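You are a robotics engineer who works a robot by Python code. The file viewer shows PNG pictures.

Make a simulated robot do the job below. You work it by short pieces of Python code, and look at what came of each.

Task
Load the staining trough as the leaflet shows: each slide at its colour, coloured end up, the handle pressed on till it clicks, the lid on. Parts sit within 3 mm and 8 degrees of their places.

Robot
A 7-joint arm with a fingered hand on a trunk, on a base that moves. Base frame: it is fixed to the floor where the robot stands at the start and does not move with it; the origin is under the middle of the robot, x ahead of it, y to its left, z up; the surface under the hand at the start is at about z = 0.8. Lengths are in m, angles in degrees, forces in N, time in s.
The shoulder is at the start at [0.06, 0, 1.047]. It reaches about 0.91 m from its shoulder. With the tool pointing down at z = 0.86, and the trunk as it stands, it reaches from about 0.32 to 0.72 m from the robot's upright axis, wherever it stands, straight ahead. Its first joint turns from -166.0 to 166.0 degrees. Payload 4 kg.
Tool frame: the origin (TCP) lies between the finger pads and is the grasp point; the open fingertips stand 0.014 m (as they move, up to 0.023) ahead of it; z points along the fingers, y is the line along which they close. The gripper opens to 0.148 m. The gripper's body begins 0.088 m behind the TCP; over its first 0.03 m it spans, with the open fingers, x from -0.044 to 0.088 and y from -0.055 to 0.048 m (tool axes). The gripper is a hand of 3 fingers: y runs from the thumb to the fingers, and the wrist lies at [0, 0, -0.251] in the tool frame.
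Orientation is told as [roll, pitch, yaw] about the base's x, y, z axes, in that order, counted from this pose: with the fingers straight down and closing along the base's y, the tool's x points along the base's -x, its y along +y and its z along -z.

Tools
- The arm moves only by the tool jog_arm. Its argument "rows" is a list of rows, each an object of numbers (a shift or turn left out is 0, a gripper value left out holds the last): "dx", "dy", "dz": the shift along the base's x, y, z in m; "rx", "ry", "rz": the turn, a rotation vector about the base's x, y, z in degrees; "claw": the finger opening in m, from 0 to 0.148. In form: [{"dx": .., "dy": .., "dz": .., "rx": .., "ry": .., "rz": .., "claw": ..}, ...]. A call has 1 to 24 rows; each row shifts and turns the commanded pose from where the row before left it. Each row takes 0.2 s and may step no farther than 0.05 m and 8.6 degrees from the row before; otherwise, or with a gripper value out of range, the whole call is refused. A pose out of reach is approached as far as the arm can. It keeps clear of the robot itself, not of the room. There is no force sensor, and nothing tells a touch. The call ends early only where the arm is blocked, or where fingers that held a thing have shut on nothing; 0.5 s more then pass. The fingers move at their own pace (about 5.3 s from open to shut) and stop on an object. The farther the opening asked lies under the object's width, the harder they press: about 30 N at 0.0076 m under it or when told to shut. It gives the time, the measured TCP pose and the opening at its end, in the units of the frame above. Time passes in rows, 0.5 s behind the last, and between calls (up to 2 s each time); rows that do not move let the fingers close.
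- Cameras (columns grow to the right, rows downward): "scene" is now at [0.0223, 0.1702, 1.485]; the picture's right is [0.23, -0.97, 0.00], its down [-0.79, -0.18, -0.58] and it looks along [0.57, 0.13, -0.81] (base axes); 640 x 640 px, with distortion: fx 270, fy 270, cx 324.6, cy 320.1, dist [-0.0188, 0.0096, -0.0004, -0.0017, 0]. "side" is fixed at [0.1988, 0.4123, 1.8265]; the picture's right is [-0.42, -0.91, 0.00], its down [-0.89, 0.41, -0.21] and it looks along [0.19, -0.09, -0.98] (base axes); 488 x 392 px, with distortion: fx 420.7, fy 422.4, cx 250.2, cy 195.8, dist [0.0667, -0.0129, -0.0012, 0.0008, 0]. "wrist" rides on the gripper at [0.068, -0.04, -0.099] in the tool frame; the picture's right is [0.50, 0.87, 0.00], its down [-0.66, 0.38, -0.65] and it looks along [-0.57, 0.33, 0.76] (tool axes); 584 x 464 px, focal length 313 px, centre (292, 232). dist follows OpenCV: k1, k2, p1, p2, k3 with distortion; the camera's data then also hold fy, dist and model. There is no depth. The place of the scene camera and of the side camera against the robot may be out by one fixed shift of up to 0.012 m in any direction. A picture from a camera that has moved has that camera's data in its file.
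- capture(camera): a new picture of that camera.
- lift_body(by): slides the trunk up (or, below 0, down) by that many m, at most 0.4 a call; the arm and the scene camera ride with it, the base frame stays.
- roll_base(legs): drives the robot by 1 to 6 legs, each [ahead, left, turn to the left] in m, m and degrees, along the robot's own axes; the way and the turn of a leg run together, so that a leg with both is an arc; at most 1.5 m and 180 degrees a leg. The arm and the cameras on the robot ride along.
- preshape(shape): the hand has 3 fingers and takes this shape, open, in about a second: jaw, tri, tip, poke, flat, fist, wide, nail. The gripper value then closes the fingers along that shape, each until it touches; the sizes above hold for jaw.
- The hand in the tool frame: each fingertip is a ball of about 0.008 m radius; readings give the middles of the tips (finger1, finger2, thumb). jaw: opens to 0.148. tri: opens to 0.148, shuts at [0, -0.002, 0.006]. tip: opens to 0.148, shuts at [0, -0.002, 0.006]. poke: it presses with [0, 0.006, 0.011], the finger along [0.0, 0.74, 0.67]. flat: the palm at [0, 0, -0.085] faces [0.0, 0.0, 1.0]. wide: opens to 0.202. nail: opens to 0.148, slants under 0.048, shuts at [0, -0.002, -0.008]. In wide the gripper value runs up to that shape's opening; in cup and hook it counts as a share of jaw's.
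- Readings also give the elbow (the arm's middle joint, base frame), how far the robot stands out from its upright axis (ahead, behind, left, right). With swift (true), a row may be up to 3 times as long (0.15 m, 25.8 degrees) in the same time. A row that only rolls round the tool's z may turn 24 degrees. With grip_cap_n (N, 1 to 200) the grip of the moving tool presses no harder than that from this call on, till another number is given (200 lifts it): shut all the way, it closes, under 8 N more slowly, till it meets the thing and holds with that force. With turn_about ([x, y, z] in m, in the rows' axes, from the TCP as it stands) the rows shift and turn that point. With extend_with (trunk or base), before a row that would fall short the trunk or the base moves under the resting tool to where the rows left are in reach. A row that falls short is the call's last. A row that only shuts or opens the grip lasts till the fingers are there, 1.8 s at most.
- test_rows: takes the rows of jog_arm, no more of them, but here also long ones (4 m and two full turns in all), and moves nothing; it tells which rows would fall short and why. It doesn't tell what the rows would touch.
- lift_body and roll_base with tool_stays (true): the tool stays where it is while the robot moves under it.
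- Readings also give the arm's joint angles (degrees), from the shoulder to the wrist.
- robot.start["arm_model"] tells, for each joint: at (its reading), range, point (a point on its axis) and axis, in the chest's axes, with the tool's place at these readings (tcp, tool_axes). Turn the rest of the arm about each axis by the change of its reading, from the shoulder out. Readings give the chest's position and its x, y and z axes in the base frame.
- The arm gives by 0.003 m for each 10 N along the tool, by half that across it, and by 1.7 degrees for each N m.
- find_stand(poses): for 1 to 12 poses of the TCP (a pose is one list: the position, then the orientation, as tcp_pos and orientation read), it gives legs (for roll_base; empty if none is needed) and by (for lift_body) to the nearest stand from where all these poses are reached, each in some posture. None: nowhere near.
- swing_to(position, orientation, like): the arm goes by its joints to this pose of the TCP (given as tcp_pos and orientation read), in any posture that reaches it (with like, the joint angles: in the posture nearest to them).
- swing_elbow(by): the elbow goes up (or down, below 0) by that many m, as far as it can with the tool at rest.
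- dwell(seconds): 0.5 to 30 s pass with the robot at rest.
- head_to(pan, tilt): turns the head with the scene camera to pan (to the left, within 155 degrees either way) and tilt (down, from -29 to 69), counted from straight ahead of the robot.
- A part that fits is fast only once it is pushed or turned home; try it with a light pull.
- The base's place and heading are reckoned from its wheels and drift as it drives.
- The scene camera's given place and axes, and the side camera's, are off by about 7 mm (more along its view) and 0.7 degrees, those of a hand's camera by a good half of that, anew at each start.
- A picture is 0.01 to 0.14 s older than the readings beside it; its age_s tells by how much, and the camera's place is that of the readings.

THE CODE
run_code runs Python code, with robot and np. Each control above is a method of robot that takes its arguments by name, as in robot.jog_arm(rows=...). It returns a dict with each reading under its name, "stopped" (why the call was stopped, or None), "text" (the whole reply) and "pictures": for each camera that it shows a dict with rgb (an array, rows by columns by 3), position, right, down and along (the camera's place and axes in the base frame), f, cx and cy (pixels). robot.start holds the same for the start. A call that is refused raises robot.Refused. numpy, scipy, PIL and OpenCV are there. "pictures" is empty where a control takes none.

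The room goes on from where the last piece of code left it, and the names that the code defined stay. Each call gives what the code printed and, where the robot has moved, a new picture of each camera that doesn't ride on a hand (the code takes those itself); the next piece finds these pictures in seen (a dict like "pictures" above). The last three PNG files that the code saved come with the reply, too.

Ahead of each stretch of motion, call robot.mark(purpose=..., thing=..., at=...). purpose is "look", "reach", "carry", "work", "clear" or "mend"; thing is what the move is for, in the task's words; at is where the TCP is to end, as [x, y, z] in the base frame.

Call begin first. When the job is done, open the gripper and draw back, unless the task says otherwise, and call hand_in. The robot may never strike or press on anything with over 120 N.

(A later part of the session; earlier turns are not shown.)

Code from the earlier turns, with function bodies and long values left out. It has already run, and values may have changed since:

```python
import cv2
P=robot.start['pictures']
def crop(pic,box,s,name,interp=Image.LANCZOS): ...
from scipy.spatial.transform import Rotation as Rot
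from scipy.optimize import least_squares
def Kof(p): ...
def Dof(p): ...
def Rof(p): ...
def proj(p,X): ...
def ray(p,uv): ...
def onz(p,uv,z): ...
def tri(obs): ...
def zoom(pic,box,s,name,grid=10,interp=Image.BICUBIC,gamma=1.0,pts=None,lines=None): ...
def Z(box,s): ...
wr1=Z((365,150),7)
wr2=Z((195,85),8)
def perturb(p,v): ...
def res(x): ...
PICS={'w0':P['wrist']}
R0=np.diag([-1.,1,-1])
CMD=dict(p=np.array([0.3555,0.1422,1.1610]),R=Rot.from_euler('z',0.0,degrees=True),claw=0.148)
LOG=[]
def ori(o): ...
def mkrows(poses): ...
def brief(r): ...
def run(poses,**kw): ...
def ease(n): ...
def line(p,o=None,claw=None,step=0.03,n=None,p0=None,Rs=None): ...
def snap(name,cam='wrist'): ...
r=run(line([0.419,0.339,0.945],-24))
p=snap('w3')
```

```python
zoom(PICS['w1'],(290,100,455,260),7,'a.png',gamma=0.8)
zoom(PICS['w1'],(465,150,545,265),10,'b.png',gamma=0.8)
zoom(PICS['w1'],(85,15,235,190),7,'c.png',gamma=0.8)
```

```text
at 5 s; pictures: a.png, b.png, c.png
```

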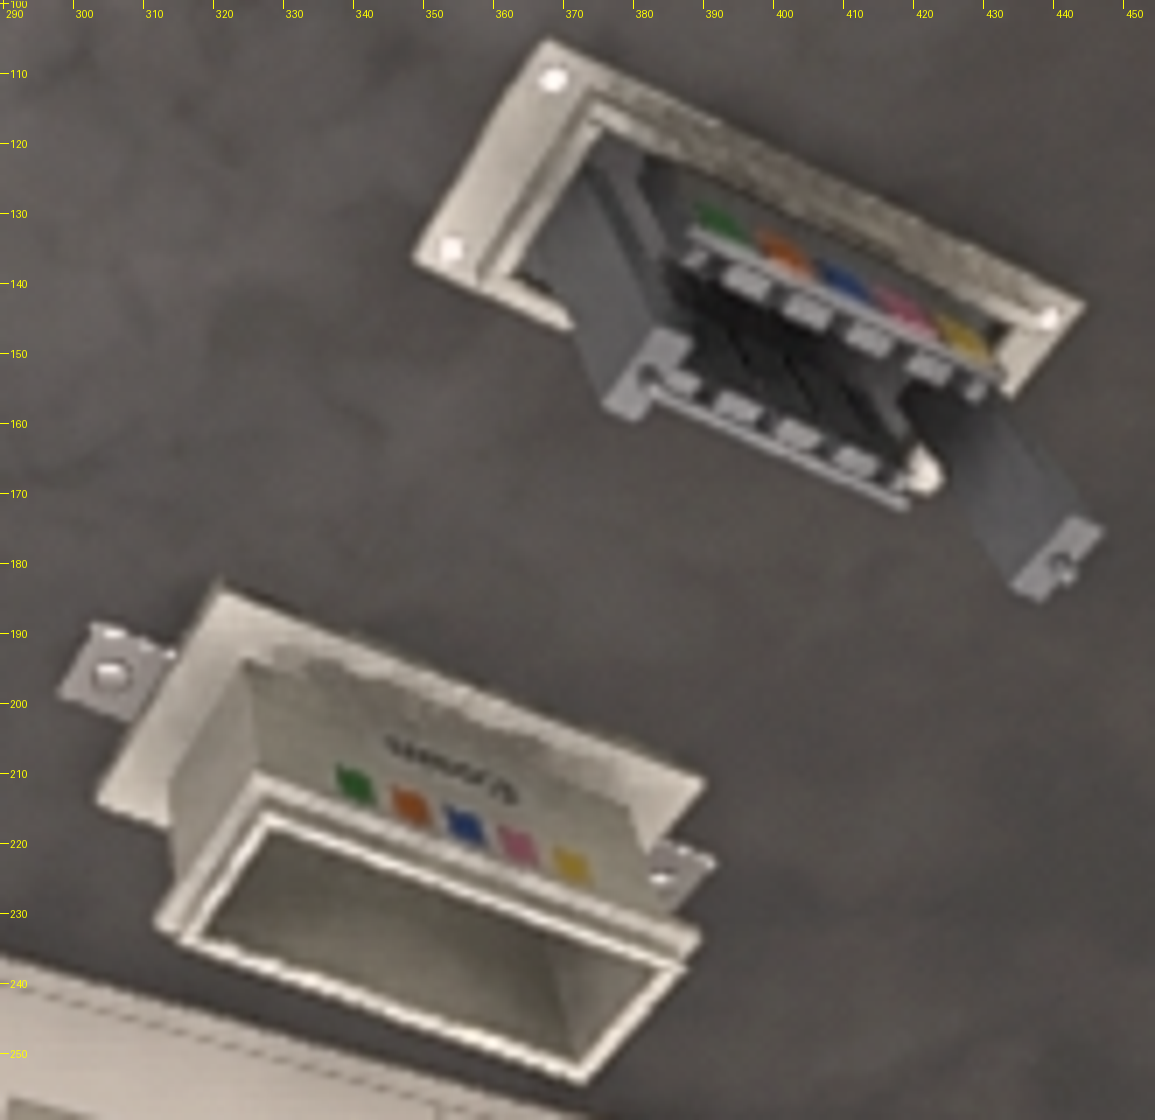

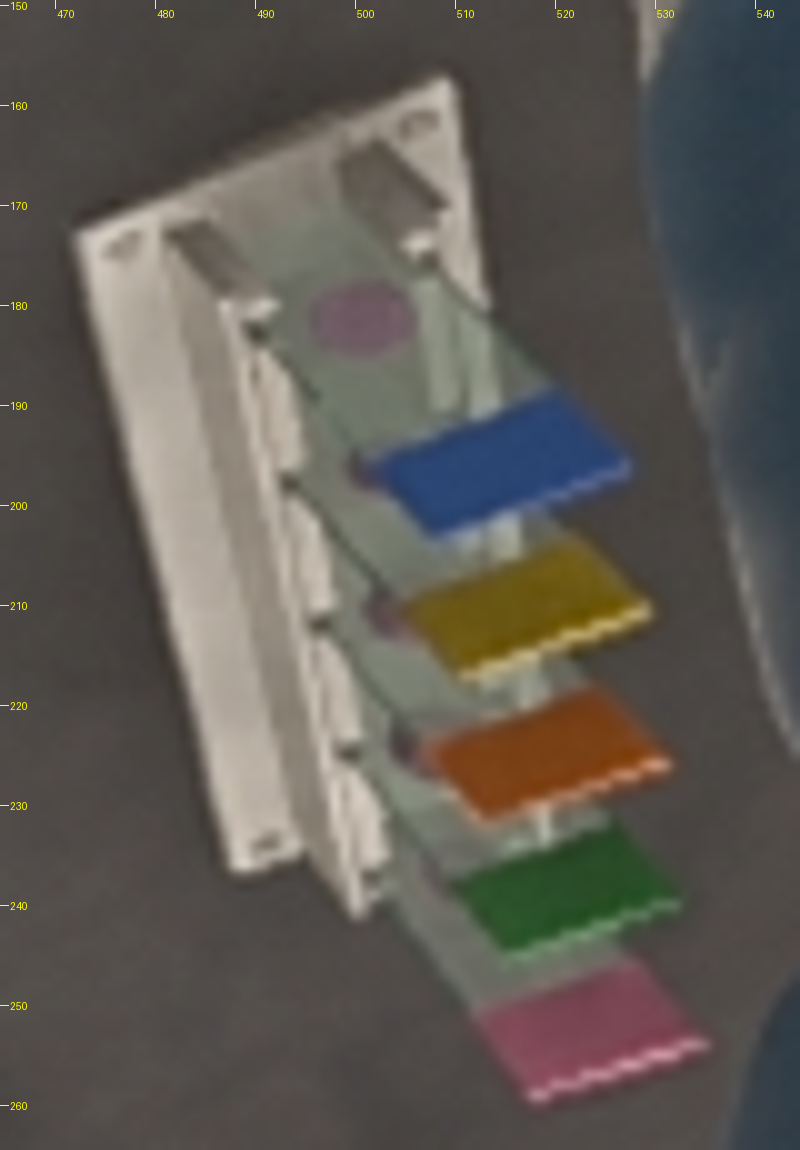

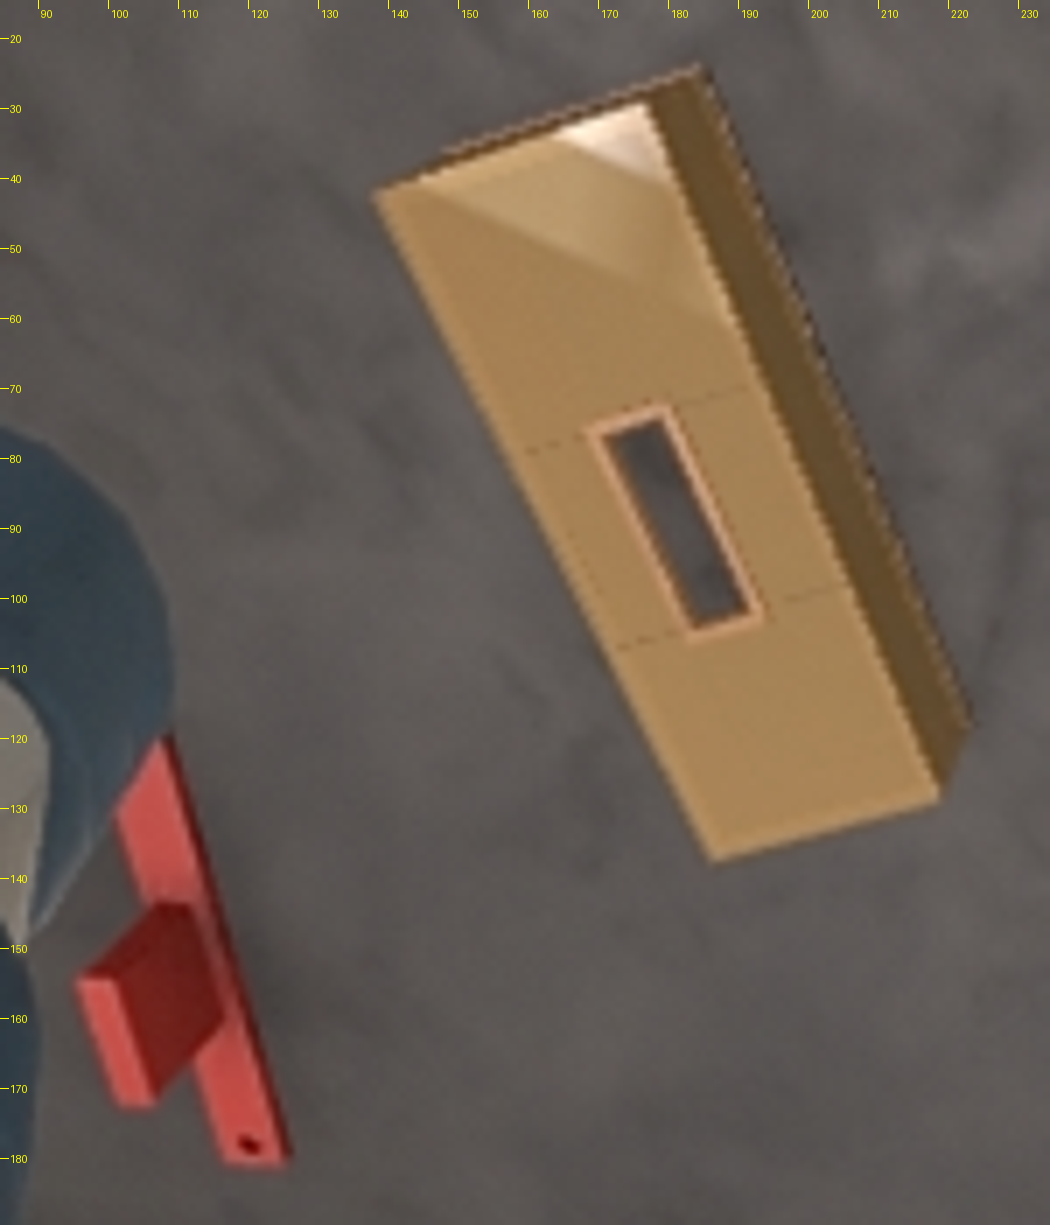

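```python
al=np.array([-0.6538*np.cos(np.radians(30)),0.6538*0.5,0.7567]); al/=np.linalg.norm(al)
ri=np.array([0.5,np.cos(np.radians(30)),0]); dn=np.cross(al,ri)
HEp=np.array([0.0684,-0.0395,-0.099]); HER=np.array([ri,dn,al]); print(HER)
def toolcam(pic,he=np.zeros(6),f=312.8):
    M=Rot.from_rotvec(he[3:]).as_matrix().T@HER
    return dict(rgb=pic['rgb'],position=HEp+HER.T@he[:3],right=M[0],down=M[1],along=M[2],f=f,cx=291.5,cy=231.5)
def sph(cam,c,rad):
    d=np.array(c)-cam['position'];L=np.linalg.norm(d);d=d/L
    a=np.cross(d,[0.3,0.5,0.1]);a/=np.linalg.norm(a);b=np.cross(d,a);t=np.linspace(0,2*np.pi,50)[:,None]
    return np.array(c)-d*rad**2/L+rad*np.sqrt(1-rad**2/L**2)*(np.cos(t)*a+np.sin(t)*b)
tc=toolcam(PICS['w1'],np.array([-0.005,0,0,0,0,0]))
tips=np.array(r['fingertips'])
L=[sph(tc,t,0.008) for t in tips]
zoom(tc,(0,55,130,185),7,'a.png',lines=L,pts=tips,gamma=.7)
zoom(tc,(454,55,584,185),7,'b.png',lines=L,pts=tips,gamma=.7)
zoom(tc,(250,295,350,464),6,'c.png',lines=L,pts=tips,gamma=.7)
```

```text
[[ 0.5         0.8660254   0.        ]
 [-0.65530526  0.37834067 -0.65378387]
 [-0.56619344  0.32689194  0.75668134]]
at 5 s; pictures: a.png, b.png, c.png
```

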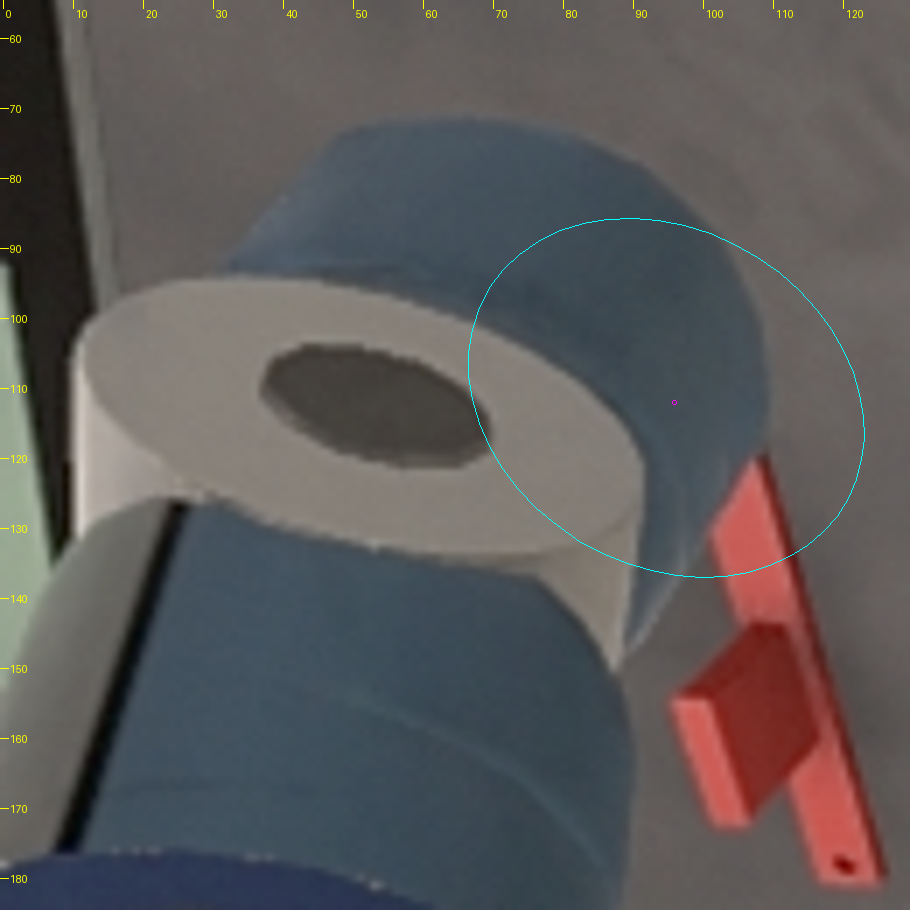

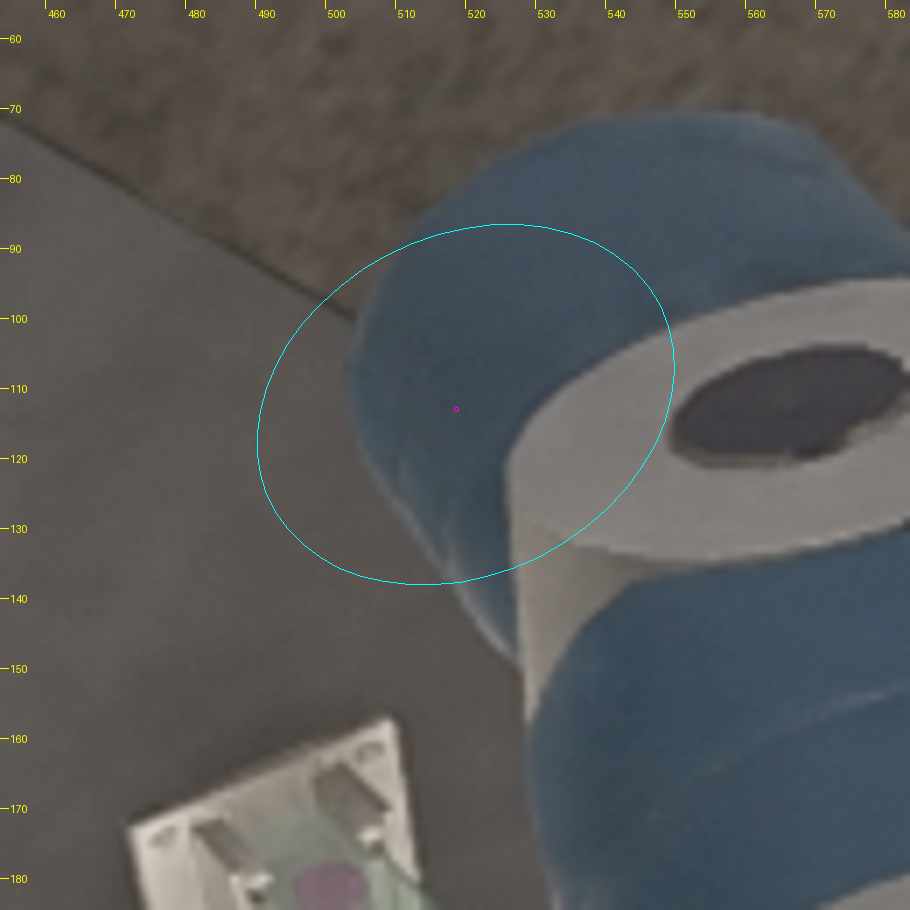

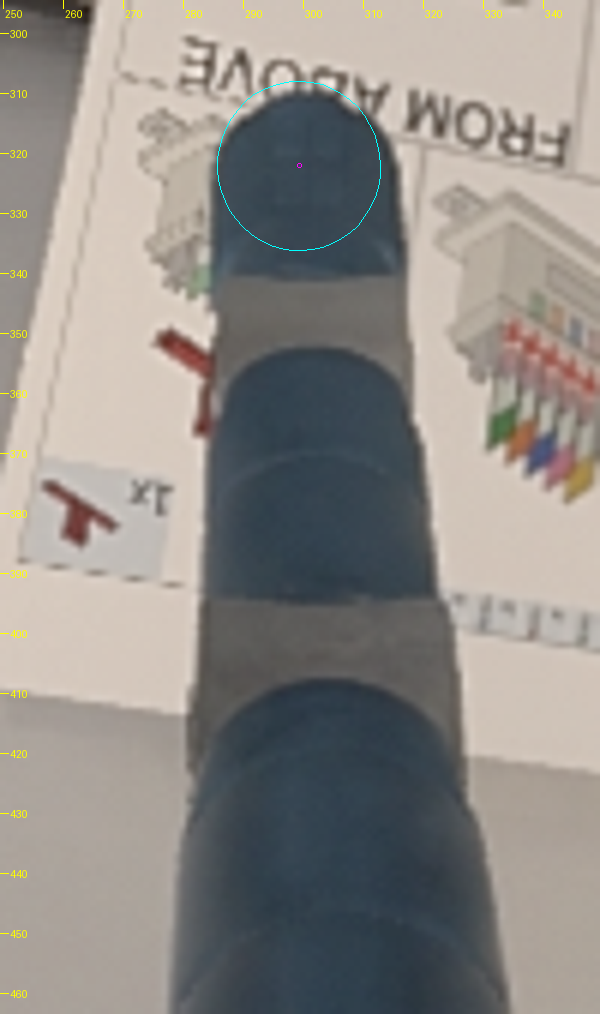

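```python
PAR={};PRI={}
def par(n,v,sig=None,mu=None):
    if n not in PAR: PAR[n]=float(v)
    if sig is not None: PRI[n]=(float(v if mu is None else mu),sig)
# units: mm and degrees
def rz(a):
    c,s=np.cos(np.radians(a)),np.sin(np.radians(a)); return np.array([[c,-s,0],[s,c,0],[0,0,1]])
def rv2m(v): return cv2.Rodrigues(np.radians(np.array(v,float)))[0]
for i in range(6): par(f'he{i}',0,5 if i<3 else .4)
par('f',312.8,1.0)
VIEWS={}
def addview(n,sp=0.35,sr=0.08):
    p=PICS[n]; ps=[];Rs=[];w=[]
    Rt=Rof(p).T@HER; ps.append(p['position']-Rt@HEp); Rs.append(Rot.from_matrix(Rt@R0)); w.append(1)
    if p.get('read'): ps.append(np.array(p['read']['tcp_pos'])); Rs.append(ori(p['read']['orientation'])); w.append(1)
    if p.get('cmd'): ps.append(p['cmd']['p']); Rs.append(p['cmd']['R']); w.append(2)
    VIEWS[n]=(1000*np.average(ps,axis=0,weights=w),Rot.concatenate(Rs).mean(weights=w).as_matrix()@R0)
    for i in range(6): par(f'{n}_{i}',0,(sp if np.isscalar(sp) else sp[i]) if i<3 else (sr if np.isscalar(sr) else sr[i-3]))
def toolpose(Q,n):
    if n.startswith('T'): return np.zeros(3),np.eye(3)
    t,R=VIEWS[n]; v=[Q[f'{n}_{i}'] for i in range(6)]
    return t+v[:3],rv2m(v[3:])@R
def campose(Q,n):
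    t,R=toolpose(Q,n); he=np.array([Q[f'he{i}'] for i in range(6)])
    M=rv2m(he[3:]).T@HER
    return t+R@(1000*HEp+HER.T@he[:3]), M@R.T
def cam(n,Q=None,pic=None):
    Q=Q or PAR; c,M=campose(Q,n)
    return dict(rgb=PICS[pic or n]['rgb'],position=c,right=M[0],down=M[1],along=M[2],f=Q['f'],cx=291.5,cy=231.5)
def pj(Q,cp,X):
    C=(np.asarray(X)-cp[0])@cp[1].T; return Q['f']*C[...,:2]/C[...,2:]+[291.5,231.5]
def frame(Q,o):
    R=rz(Q[o+'_yaw'])
    if o+'_rx' in Q: R=R@rv2m([Q[o+'_rx'],Q[o+'_ry'],0])
    return np.array([Q[o+'_x'],Q[o+'_y'],Q[o+'_z']]),R
def addobj(o,x,y,z,yaw,tilt=None):
    for k,v in zip(['x','y','z','yaw'],[x,y,z,yaw]): par(o+'_'+k,v,50)
    if tilt: par(o+'_rx',0,tilt);par(o+'_ry',0,tilt)
PO=[];EXTRA=[]
def ob(view,o,expr,uv,sig=0.35): PO.append((view,o,expr,compile('('+expr+')','e','eval'),np.array(uv,float),sig))
def resid(Q,detail=False):
    cp={};fr={};out=[]
    for view,o,ex,co,uv,sig in PO:
        if view not in cp: cp[view]=campose(Q,view)
        if o not in fr: fr[o]=frame(Q,o)
        X=fr[o][0]+fr[o][1]@np.array(eval(co,{},Q),float)
        e=pj(Q,cp[view],X)-uv; out.append(e/sig)
        if detail and np.abs(e).max()>detail: print('  res',view,o,ex,e.round(1))
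    for fn in EXTRA: out.append(np.atleast_1d(fn(Q)))
    out.append(np.array([(Q[n]-m)/s for n,(m,s) in PRI.items()]))
    return np.concatenate(out)
SD={}
def solve(free=None,show=None,detail=0.9):
    ns=[n for n in PAR if free is None or any(n.startswith(f) for f in free)]
    def f(x):
        Q=dict(PAR);Q.update(zip(ns,x));return resid(Q)
    s=least_squares(f,[PAR[n] for n in ns],loss='soft_l1',f_scale=2.0,diff_step=None,x_scale='jac')
    PAR.update(zip(ns,map(float,s.x)))
    SD.update(zip(ns,np.sqrt(np.diag(np.linalg.pinv(s.jac.T@s.jac)))))
    print('cost',round(s.cost,1),'n',len(s.fun)); resid(PAR,detail)
    print('; '.join(f'{n}={PAR[n]:.2f}±{SD[n]:.2f}' for n in ns if show is None or any(n.startswith(f) for f in show)))
addview('w0',sp=[4,4,.6],sr=[.15,.15,.5]); addview('w1');addview('w2');addview('w3')
# trough: origin = rim top centre; local x = back(+), y = left(+)
addobj('T',530,355,880,6)
for k,v in dict(Tw=21,Tl=55,Twi=18,Tli=52,Tfw=25,Tfl=59,Tfz=-8,Tbw=32,Tbl=67,Tbz=-62,pitch=14,Tmz=-22,Tsl=79,Tsz=-66).items(): par(k,v,20)
a=Z((200,192),7);b=Z((248,172),8);c=Z((290,100),7);d=wr1
for ex,w3,w2,w1,w0 in [
 ('-Tw,-Tl,0',(238,489),(288,416),(263,810),(300,727)),
 ('-Tw,Tl,0',(1240,498),(1149,503),(688,966),(652,850)),
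 ('Tw,-Tl,0',(274,722),(255,656),(177,942),(194,830)),
 ('Tw,Tl,0',(1181,729),(1051,727),(583,1085),(540,949)),
 ('-Twi,-Tli,0',(271,505),(313,438),(272,828),None),
 ('-Twi,Tli,0',(1205,513),(1114,515),(662,972),None),
 ('Twi,-Tli,0',(303,700),(287,633),(204,933),None),
 ('Twi,Tli,0',(1155,707),(1032,704),(578,1066),None),
 ('-Tfw,-Tfl,Tfz',(207,413),(262,352),(258,771),None),
 ('-Tfw,Tfl,Tfz',(1270,422),(1176,441),(703,938),None),
 ('Tfw,-Tfl,Tfz',None,(225,632),(152,926),(166,812)),
 ('-Tbw,-Tbl,Tbz',(189,62),(216,52),(222,587),(226,509)),
 ('-Tbw,Tbl,Tbz',(1271,71),(1171,160),(707,782),(635,667)),
 ('Tbw,-Tbl,Tbz',None,(175,431),(95,802),(73,684)),
 ('-Tw,-Tl,Tbz',(305,154),(305,152),(246,662),None),
 ('-Tw,Tl,Tbz',(1149,161),(1048,228),(628,806),None),
 ('-Tw-.3,-2*pitch,Tmz',(485,350),(489,326),(355,785),(357,690)),
 ('-Tw-.3,-pitch,Tmz',(609,351),(598,337),(411,806),(403,706)),
 ('-Tw-.3,0,Tmz',(735,353),(707,349),(465,826),(449,723)),
 ('-Tw-.3,pitch,Tmz',(861,353),(815,360),(518,846),(494,740)),
 ('-Tw-.3,2*pitch,Tmz',(986,355),(922,371),(571,866),(539,757))]:
    for n,z,q in [('w3',a,w3),('w2',b,w2),('w1',c,w1),('w0',d,w0)]:
        if q: ob(n,'T',ex,z(*q))
# rack: origin = centre at post top
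addobj('R',385,341,895,6); addobj('B',385,341,815,6)
for k,v in dict(Rpo=50,Rpi=42,Rpw=9,Rwl=38,Rwo=17,Rwi=14,Rwz=-42,Rti=9.5,Rto=14,Rtz=-42,Rth=4.3,Bw=25,Bl=68,Bsw=19,Bsl=62,Bsz=1,Rfz=-78).items(): par(k,v,20)
a=Z((195,5),6);b=Z((275,25),7)
for o,ex,w3,w2,w1,w0 in [
 ('R','-Rpw,-Rpo,0',(55,439),(253,432),(661,326),None),
 ('R','-Rpw,-Rpi,0',(155,440),(332,438),(693,340),None),
 ('R','Rpw,-Rpo,0',(92,670),(229,609),(602,408),(696,413)),
 ('R','Rpw,-Rpi,0',(184,671),(302,617),(635,422),(721,427)),
 ('R','-Rpw,Rpi,0',(1310,452),(1178,556),(1074,515),None),
 ('R','-Rpw,Rpo,0',(1411,452),(1253,566),(1105,530),(1119,511)),
 ('R','Rpw,Rpi,0',(1256,679),(1108,720),(1009,589),(1027,556)),
 ('R','Rpw,Rpo,0',(1348,679),(1180,730),(1038,603),(1051,567)),
 ('R','-Rwo,-Rwl,Rwz',(275,219),(364,263),(694,225),None),
 ('R','-Rwi,-Rwl,Rwz',(277,246),(363,285),None,None),
 ('R','-Rwo,Rwl,Rwz',(1152,226),(1046,358),None,None),
 ('R','-Rwi,Rwl,Rwz',(1148,252),(1039,379),None,None),
 ('R','Rwo,-Rwl,Rwz',(308,605),None,None,None),
 ('R','Rwo,Rwl,Rwz',(1086,611),(938,655),(905,513),None),
 ('R','-Rti,-1.5*pitch-Rth,Rtz',(414,312),(459,350),None,None),
 ('R','-Rti,-1.5*pitch+Rth,Rtz',(516,312),(543,360),None,None),
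 ('R','-Rti,-.5*pitch-Rth,Rtz',(577,313),(590,368),None,None),
 ('R','-Rti,-.5*pitch+Rth,Rtz',(680,314),(672,379),None,None),
 ('R','-Rti,.5*pitch-Rth,Rtz',(742,315),(717,386),None,None),
 ('R','-Rti,.5*pitch+Rth,Rtz',(845,315),(800,398),None,None),
 ('R','-Rti,1.5*pitch-Rth,Rtz',(905,317),(844,403),None,None),
 ('R','-Rti,1.5*pitch+Rth,Rtz',(1008,317),(925,415),None,None),
 ('R','-Rto,-1.5*pitch-Rth,Rtz',(413,259),(463,308),None,None),
 ('R','-Rto,1.5*pitch+Rth,Rtz',(1013,263),(935,374),None,None),
 ('R','Rti,-1.5*pitch-Rth,Rtz',(424,530),(419,522),None,None),
 ('R','Rti,-1.5*pitch+Rth,Rtz',(519,530),(500,531),None,None),
 ('R','Rti,-.5*pitch-Rth,Rtz',(575,532),(544,538),None,None),
 ('R','Rti,-.5*pitch+Rth,Rtz',(672,532),(623,546),None,None),
 ('R','Rti,.5*pitch-Rth,Rtz',(727,533),(666,555),None,None),
 ('R','Rti,.5*pitch+Rth,Rtz',(823,533),(744,564),None,None),
 ('R','Rti,1.5*pitch-Rth,Rtz',(879,533),(787,571),None,None),
 ('R','Rti,1.5*pitch+Rth,Rtz',(976,533),(866,580),None,None),
 ('R','Rpw,Rpi,Rfz',(1077,411),(917,485),None,None),
 ('R','Rpw,-Rpi,Rfz',(299,406),None,None,None),
 ('B','-Bw,-Bl,0',(23,35),(105,61),(547,39),(598,58)),
 ('B','-Bw,Bl,0',(1375,44),(1201,224),(1087,305),(1047,273)),
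 ('B','Bw,-Bl,0',None,(59,498),(411,260),(445,237)),
 ('B','-Bsw,-Bsl,Bsz',(85,103),(146,124),(553,79),None),
 ('B','-Bsw,Bsl,Bsz',(1308,112),(1140,267),(1049,318),None),
 ('B','Bsw,-Bsl,Bsz',None,(107,462),(451,249),None)]:
    for n,z,q in [('w3',a,w3),('w2',b,w2),('w1',c,w1),('w0',d,w0)]:
        if q: ob(n,o,ex,z(*q))
# lid, origin top centre; local y = long axis
addobj('L',460,44,850,-45); par('Lw',24.5,20);par('Ll',58.5,20);par('Lh',38,20);par('Lsw',5.5,20);par('Lsl',16,20)
e=Z((85,15),7)
for ex,w1,w0 in [('Lw,Ll,0',(712,863),(763,831)),('Lw,-Ll,0',(370,195),(578,241)),('-Lw,-Ll,0',(644,101),(868,161)),('-Lw,Ll,0',(942,798),(1015,772)),
   ('-Lw,-Ll,-Lh',(702,64),(864,86)),('-Lw,Ll,-Lh',(974,722),None),('Lw,-Ll,-Lh',None,(588,161)),
   ('Lsw,Lsl,0',(694,632),(803,623)),('Lsw,-Lsl,0',(600,435),(756,449)),('-Lsw,-Lsl,0',(660,416),(821,436)),('-Lsw,Lsl,0',(750,614),(865,609))]:
    for n,z,q in [('w1',e,w1),('w0',wr2,w0)]:
        if q: ob(n,'L',ex,z(*q))
addobj('H',616,-26,820,-65); 
for k,v in dict(Hw=7,Hl=51,Htw=4,Htl=14,Hth=35,Hb=6).items(): par(k,v,10)
for ex,w1,w0 in [('0,(Rpo+Rpi)/2,0',(249,1144),(168,1064)),('0,-(Rpo+Rpi)/2,0',None,(139,699)),('Hw,Hl,0',(224,1166),(137,1082)),('-Hw,Hl,0',(287,1168),(204,1086)),
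  ('Hw,-Hl,0',None,(102,674)),('-Hw,-Hl,0',None,(176,679)),('Hw,-Hl,-Hb',None,(104,661)),
  ('Htw,-Htl,Hth',(74,978),(95,934)),('-Htw,-Htl,Hth',(113,979),(136,937)),('Htw,Htl,Hth',(118,1107),(104,1054)),('-Htw,Htl,Hth',(156,1108),(142,1056)),
  ('Htw,-Htl,0',(156,902),(130,840)),('-Htw,-Htl,0',(191,903),(166,842)),('-Htw,Htl,0',(226,1022),None)]:
    for n,z,q in [('w1',e,w1),('w0',wr2,w0)]:
        if q: ob(n,'H',ex,z(*q))
# fingertip outlines
par('tipr',8,0.4)
def addtip(c,uvs,sig=0.25):
    c=1000*np.array(c);uvs=np.array(uvs)
    def fn(Q):
        cp=campose(Q,'T'); dd=np.c_[(uvs-[291.5,231.5])/Q['f'],np.ones(len(uvs))]@cp[1]; dd/=np.linalg.norm(dd,axis=1)[:,None]
        return (np.linalg.norm(np.cross(dd,c-cp[0]),axis=1)-Q['tipr'])/sig
    EXTRA.append(fn)
za=Z((0,55),7);zb=Z((454,55),7);zc=Z((250,295),6)
addtip(tips[2],[za(*q) for q in [(712,225),(748,285),(766,345),(768,400),(758,455)]],.4)
addtip(tips[0],[zb(*q) for q in [(415,222),(372,290),(350,345),(347,400),(362,450)]],.4)
addtip(tips[1],[zc(*q) for q in [(213,170),(235,122),(305,94),(375,120),(400,170)]],.4)
import time;t0=time.time();solve();print(time.time()-t0)
print([fn(PAR).round(1) for fn in EXTRA])
```

```text
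cost 103.1 n 543
he0=-3.85±0.28; he1=-0.55±0.42; he2=8.05±0.73; he3=-0.28±0.09; he4=-0.38±0.10; he5=0.11±0.10; f=313.15±0.81; w0_0=-1.31±0.89; w0_1=-0.73±1.19; w0_2=0.08±0.51; w0_3=-0.05±0.09; w0_4=-0.06±0.09; w0_5=-0.07±0.08; w1_0=-0.37±0.36; w1_1=0.17±0.34; w1_2=-0.02±0.31; w1_3=0.06±0.07; w1_4=0.03±0.06; w1_5=0.05±0.06; w2_0=0.37±0.27; w2_1=-0.31±0.27; w2_2=0.04±0.26; w2_3=-0.05±0.06; w2_4=0.01±0.06; w2_5=-0.05±0.06; w3_0=0.01±0.28; w3_1=0.12±0.30; w3_2=-0.04±0.29; w3_3=-0.03±0.06; w3_4=-0.01±0.06; w3_5=0.05±0.06; T_x=543.81±0.69; T_y=357.47±0.49; T_z=868.44±0.90; T_yaw=5.49±0.15; Tw=20.93±0.15; Tl=56.21±0.21; Twi=17.60±0.19; Tli=52.61±0.20; Tfw=25.36±0.23; Tfl=60.24±0.24; Tfz=-7.45±0.26; Tbw=35.25±0.23; Tbl=69.69±0.27; Tbz=-61.32±0.31; pitch=14.96±0.06; Tmz=-22.86±0.22; Tsl=79.00±20.00; Tsz=-66.00±20.00; R_x=394.83±0.48; R_y=343.27±0.37; R_z=883.30±0.89; R_yaw=5.47±0.13; B_x=394.95±0.53; B_y=343.27±0.42; B_z=801.94±1.07; B_yaw=5.53±0.14; Rpo=51.78±0.18; Rpi=44.14±0.15; Rpw=8.79±0.05; Rwl=39.08±0.15; Rwo=16.86±0.09; Rwi=14.73±0.12; Rwz=-38.47±0.34; Rti=9.53±0.05; Rto=13.80±0.11; Rtz=-38.41±0.28; Rth=4.74±0.05; Bw=25.77±0.15; Bl=69.72±0.25; Bsw=20.01±0.14; Bsl=63.95±0.24; Bsz=0.94±0.52; Rfz=-78.55±0.67; L_x=469.00±0.97; L_y=42.74±0.76; L_z=842.02±1.74; L_yaw=-45.39±0.18; Lw=24.78±0.19; Ll=59.36±0.30; Lh=38.63±0.86; Lsw=5.76±0.18; Lsl=17.23±0.20; H_x=628.07±1.51; H_y=-28.60±1.19; H_z=807.13±1.87; H_yaw=-65.92±0.26; Hw=7.41±0.24; Hl=53.20±0.39; Htw=3.81±0.16; Htl=14.77±0.21; Hth=36.81±0.45; Hb=5.00±1.22; tipr=8.64±0.31
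2.553372383117676
[array([-0. , -0.4, -0.6, -0.5,  0.2]), array([ 0. , -0.2,  0.3,  0.5,  0.5]), array([-0.3, -0. , -0.5,  1.3,  1.6])]
at 5 s; pictures: none, as the robot has not moved
```

```python
c0,c1,c2,c3=[cam(n) for n in['w0','w1','w2','w3']]
A,e1=tri([(c1,np.array([278.3,233.3])),(c2,Z((248,172),8)(29,682)),(c3,Z((200,192),7)(169,692))])
B_,e2=tri([(c1,np.array([457.5,283])),(c0,np.array([506.7,304.7]))])
C_,e3=tri([(c1,np.array([243,408.5])),(c0,np.array([330.7,426.7]))])
D_,e4=tri([(c1,np.array([283.7,268.3])),(c2,np.array([264.7,303.5])),(c3,np.array([241.5,347.2]))])
E_,e5=tri([(c1,np.array([342.7,283.2])),(c2,np.array([354.5,307.5])),(c3,np.array([351,344.5]))])
for X,e in [(A,e1),(B_,e2),(C_,e3),(D_,e4),(E_,e5)]: print(X.round(1),e)
pts=np.array([A,B_,C_,D_,E_]); nL=np.linalg.svd(pts-pts.mean(0))[2][2]; nL*=-np.sign(nL[0]); print(nL,(pts-pts.mean(0))@nL)
LEAF=(pts.mean(0),nL)
for rr in (66,74,82):
    q=np.array([543.8,357.5,882])+rz(5.5)@[34.6+rr,0,0]; print(rr,(q-LEAF[0])@nL)
z=Z((465,150),10)
for n,a,b in [('blue',(437,537),(632,466)),('yellow',(460,679),(652,609)),('orange',(483,822),(671,762)),('green',(506,959),(682,903)),('pink',(529,1098),(710,1042))]:
    p1,p2=onz(c1,z(*a),880),onz(c1,z(*b),880); dv=p2-p1; print(n,((p1+p2)/2).round(1),np.linalg.norm(dv).round(1),np.degrees(np.arctan2(dv[1],dv[0])).round(1))
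```

```text
[651.5 276.2 802.8] [array([0., 0.]), array([-0.2, -0.1]), array([0.1, 0.1])]
[581.9 690.6 802.9] [array([ 0.2, -0.3]), array([-0.2,  0.3])]
[ 793.3  299.4 1065.8] [array([ 0., -0.]), array([-0.,  0.])]
[678.6 304.2 858.8] [array([ 0., -0.]), array([-0.1,  0. ]), array([ 0.1, -0. ])]
[658.6 424.5 859.3] [array([-0. ,  0.1]), array([ 0. , -0.2]), array([0. , 0.1])]
[-0.86578711 -0.14618098  0.47858521] [ 0.40323798  0.15276116  0.15233913 -0.3170343  -0.39130398]
66 31.59625555259136
74 24.589759350117685
82 17.583263147643926
blue [359.7 516.7 880. ] 25.6 149.2
yellow [374.6 543.2 880. ] 26.1 150.5
orange [391.4 572.8 880. ] 26.5 147.7
green [408.8 602.5 880. ] 25.8 148.9
pink [426.8 635.8 880. ] 27.5 149.4
at 5 s; pictures: none, as the robot has not moved
```

```python
robot.mark(purpose='reach',thing='rack',at=[0.4293,0.3466,0.8823])
ps=[(np.array([0.423,0.342,0.933]),ori(-24.2),0.136),(np.array([0.4275,0.3455,0.917]),ori(-24.4),None),(np.array([0.4293,0.3466,0.901]),ori(-24.5),None),(np.array([0.4293,0.3466,0.889]),ori(-24.5),None),(np.array([0.4293,0.3466,0.8823]),ori(-24.5),None)]
r=run(ps)
p=snap('w4'); addview('w4')
def box(cx,cy,hx,hy,z0,z1=None):
    ring=lambda z:np.array([[cx-hx,cy-hy,z],[cx+hx,cy-hy,z],[cx+hx,cy+hy,z],[cx-hx,cy+hy,z],[cx-hx,cy-hy,z]],float)
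    if z1 is None: return [ring(z0)]
    return [ring(z0),ring(z1)]+[np.array([ring(z0)[i],ring(z1)[i]]) for i in range(4)]
def place(o,Ls,col=(0,255,255)):
    t,R=frame(PAR,o); return [(t+L@R.T,col) for L in Ls]
def rackL():
    Q=PAR;L=[]
    for s in(-1,1):
        L+=box(0,s*(Q['Rpo']+Q['Rpi'])/2,Q['Rpw'],(Q['Rpo']-Q['Rpi'])/2,0)
        L+=box(s*(Q['Rwo']+Q['Rwi'])/2,0,(Q['Rwo']-Q['Rwi'])/2,Q['Rwl'],Q['Rwz'])
    return L+box(0,0,Q['Rwo'],Q['Rpo'],Q['Rfz'])
def troughL():
    Q=PAR; return box(0,0,Q['Tw'],Q['Tl'],0)+box(0,0,Q['Twi'],Q['Tli'],0)+box(0,0,Q['Tbw'],Q['Tbl'],Q['Tbz'])
def tipL(n):
    t,R=toolpose(PAR,n); return [(sph(cam(n),t+R@(1000*np.array(x)),8),(255,255,0)) for x in PICS[n]['read']['fingertips']]
zoom(cam('w4'),(0,0,584,464),2,'a.png',grid=50,lines=place('R',rackL())+place('T',troughL())+tipL('w4'))
```

```text
stopped None t 6.3 tcp [0.4287, 0.3473, 0.8829] [-0.2, -0.2, -24.3] open 0.1341 | cmd [0.4293 0.3466 0.8823] [  0.    0.  -24.5]
  tips [[0.0658, 0.0385, 0.0059], [-0.065, 0.0381, 0.0061], [0.0001, -0.0753, 0.0049]] q [-23.0, 22.5, 3.9, 114.2, -2.5, 43.2, -37.2] chest [-0.001, 0.1658, 1.0472]
at 6 s; pictures: scene, side, a.png
```

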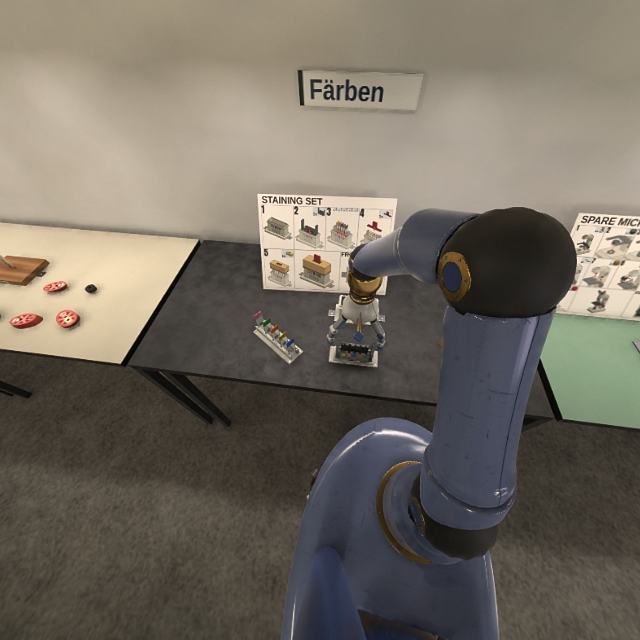

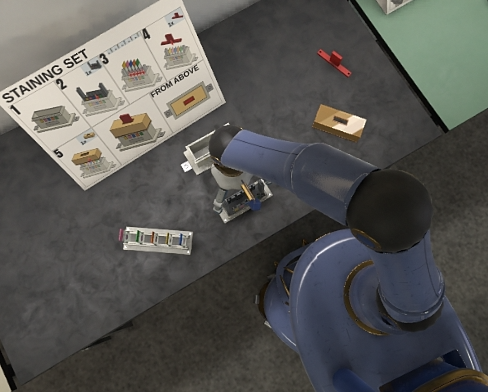

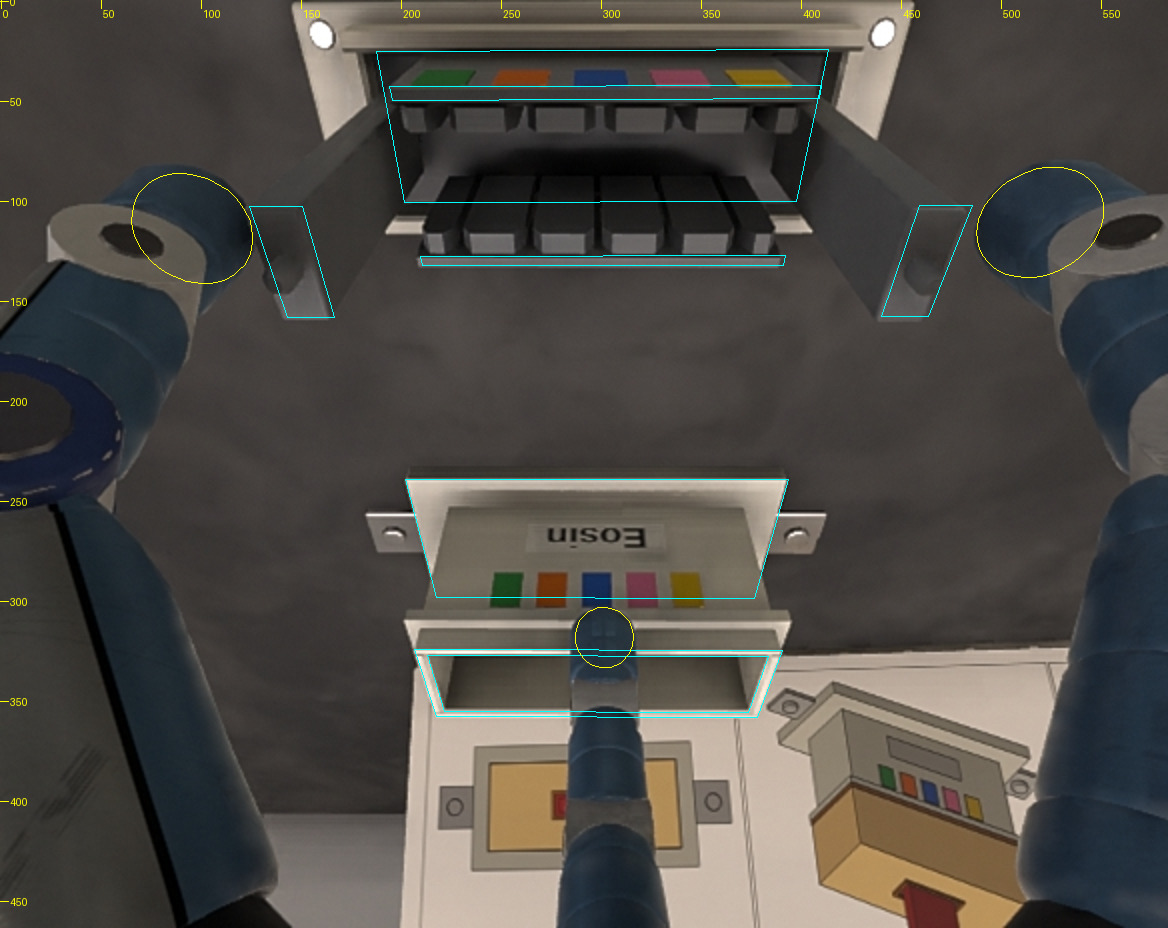

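```python
def hold(c=None,n=1): return [(CMD['p'].copy(),CMD['R'],c if i==0 else None) for i in range(n)]
r=run(hold(0.116,2),grip_cap_n=14)
p=snap('w5'); addview('w5')
zoom(cam('w5'),(0,0,584,464),2,'a.png',grid=50,lines=place('R',rackL())+place('T',troughL())+tipL('w5'))
```

```text
stopped None t 8.0 tcp [0.4292, 0.3468, 0.8828] [-0.2, -0.2, -24.2] open 0.1024 | cmd [0.4293 0.3466 0.8823] [  0.    0.  -24.5]
  tips [[0.0551, 0.0342, 0.0063], [-0.0444, 0.0262, 0.0074], [0.0001, -0.0665, 0.0064]] q [-22.9, 22.6, 4.0, 114.1, -2.5, 43.3, -37.4] chest [-0.0009, 0.1657, 1.0472]
at 8 s; pictures: scene, side, a.png
```

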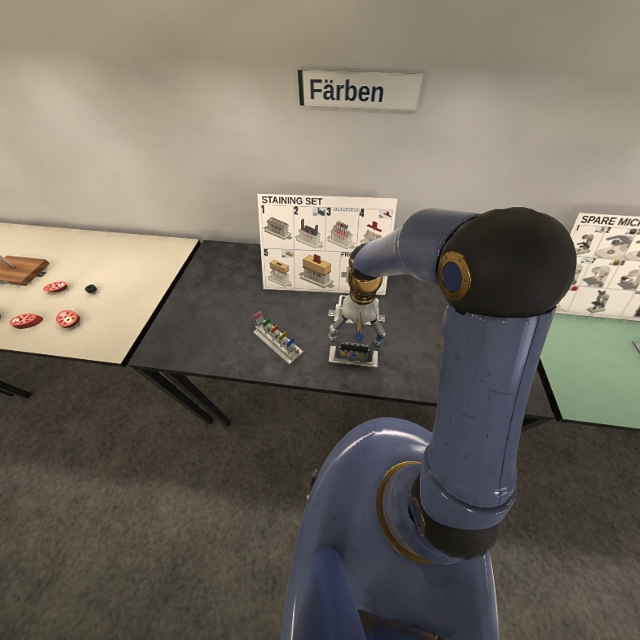

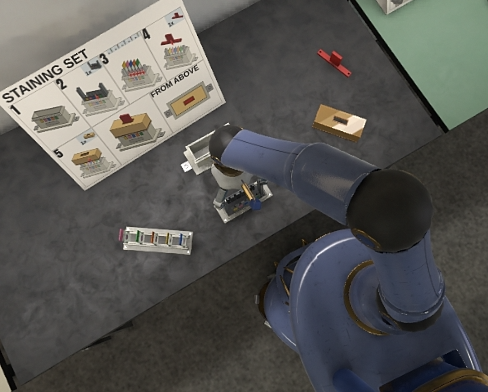

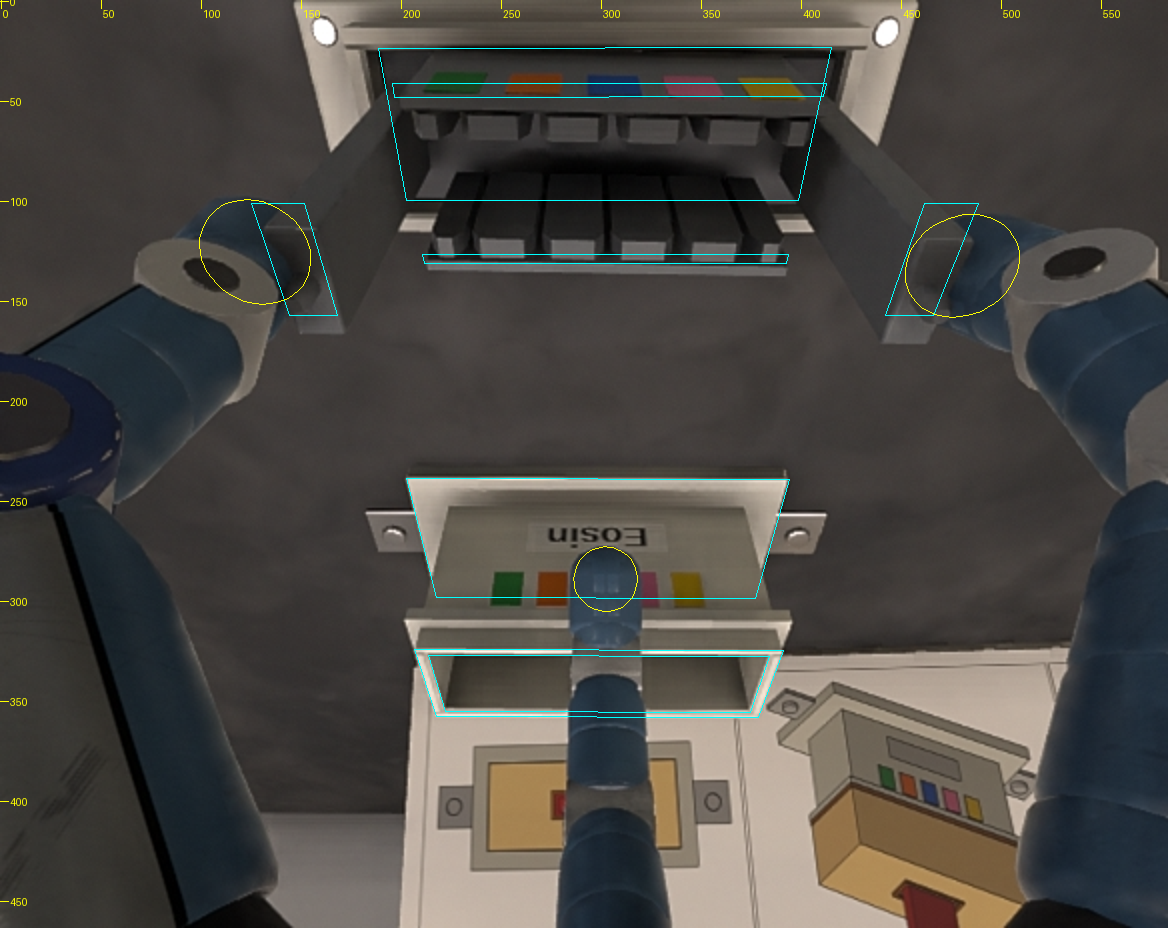

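```python
robot.mark(purpose='carry',thing='rack',at=[0.575,0.3605,0.888])
def W(x,y,z,o=None,c=None): return (np.array([x,y,z])/1000.,CMD['R'] if o is None else ori(o),c)
r=run([W(427.5,346.4,884),W(427,346.4,892),W(427,346.4,906),W(430,346.7,926),W(440,347.6,947),W(458,349.3,962),W(478,351.2,968),W(490,352.4,969)])
p=snap('w6'); addview('w6')
zoom(cam('w6'),(0,0,584,464),2,'a.png',grid=50,lines=place('T',troughL())+tipL('w6'))
zoom(cam('w6'),(110,0,510,200),4,'b.png',grid=20,gamma=.7)
```

```text
stopped None t 10.1 tcp [0.4883, 0.3537, 0.9686] [-0.1, -0.3, -24.3] open 0.1123 | cmd [0.49   0.3524 0.969 ] [  0.    0.  -24.5]
  tips [[0.0583, 0.0333, 0.0049], [-0.0542, 0.0299, 0.006], [-0.0003, -0.0683, 0.0062]] q [-20.5, 23.4, 4.0, 95.1, -2.0, 61.5, -40.6] chest [-0.0011, 0.1658, 1.0472]
at 10 s; pictures: scene, side, a.png, b.png
```

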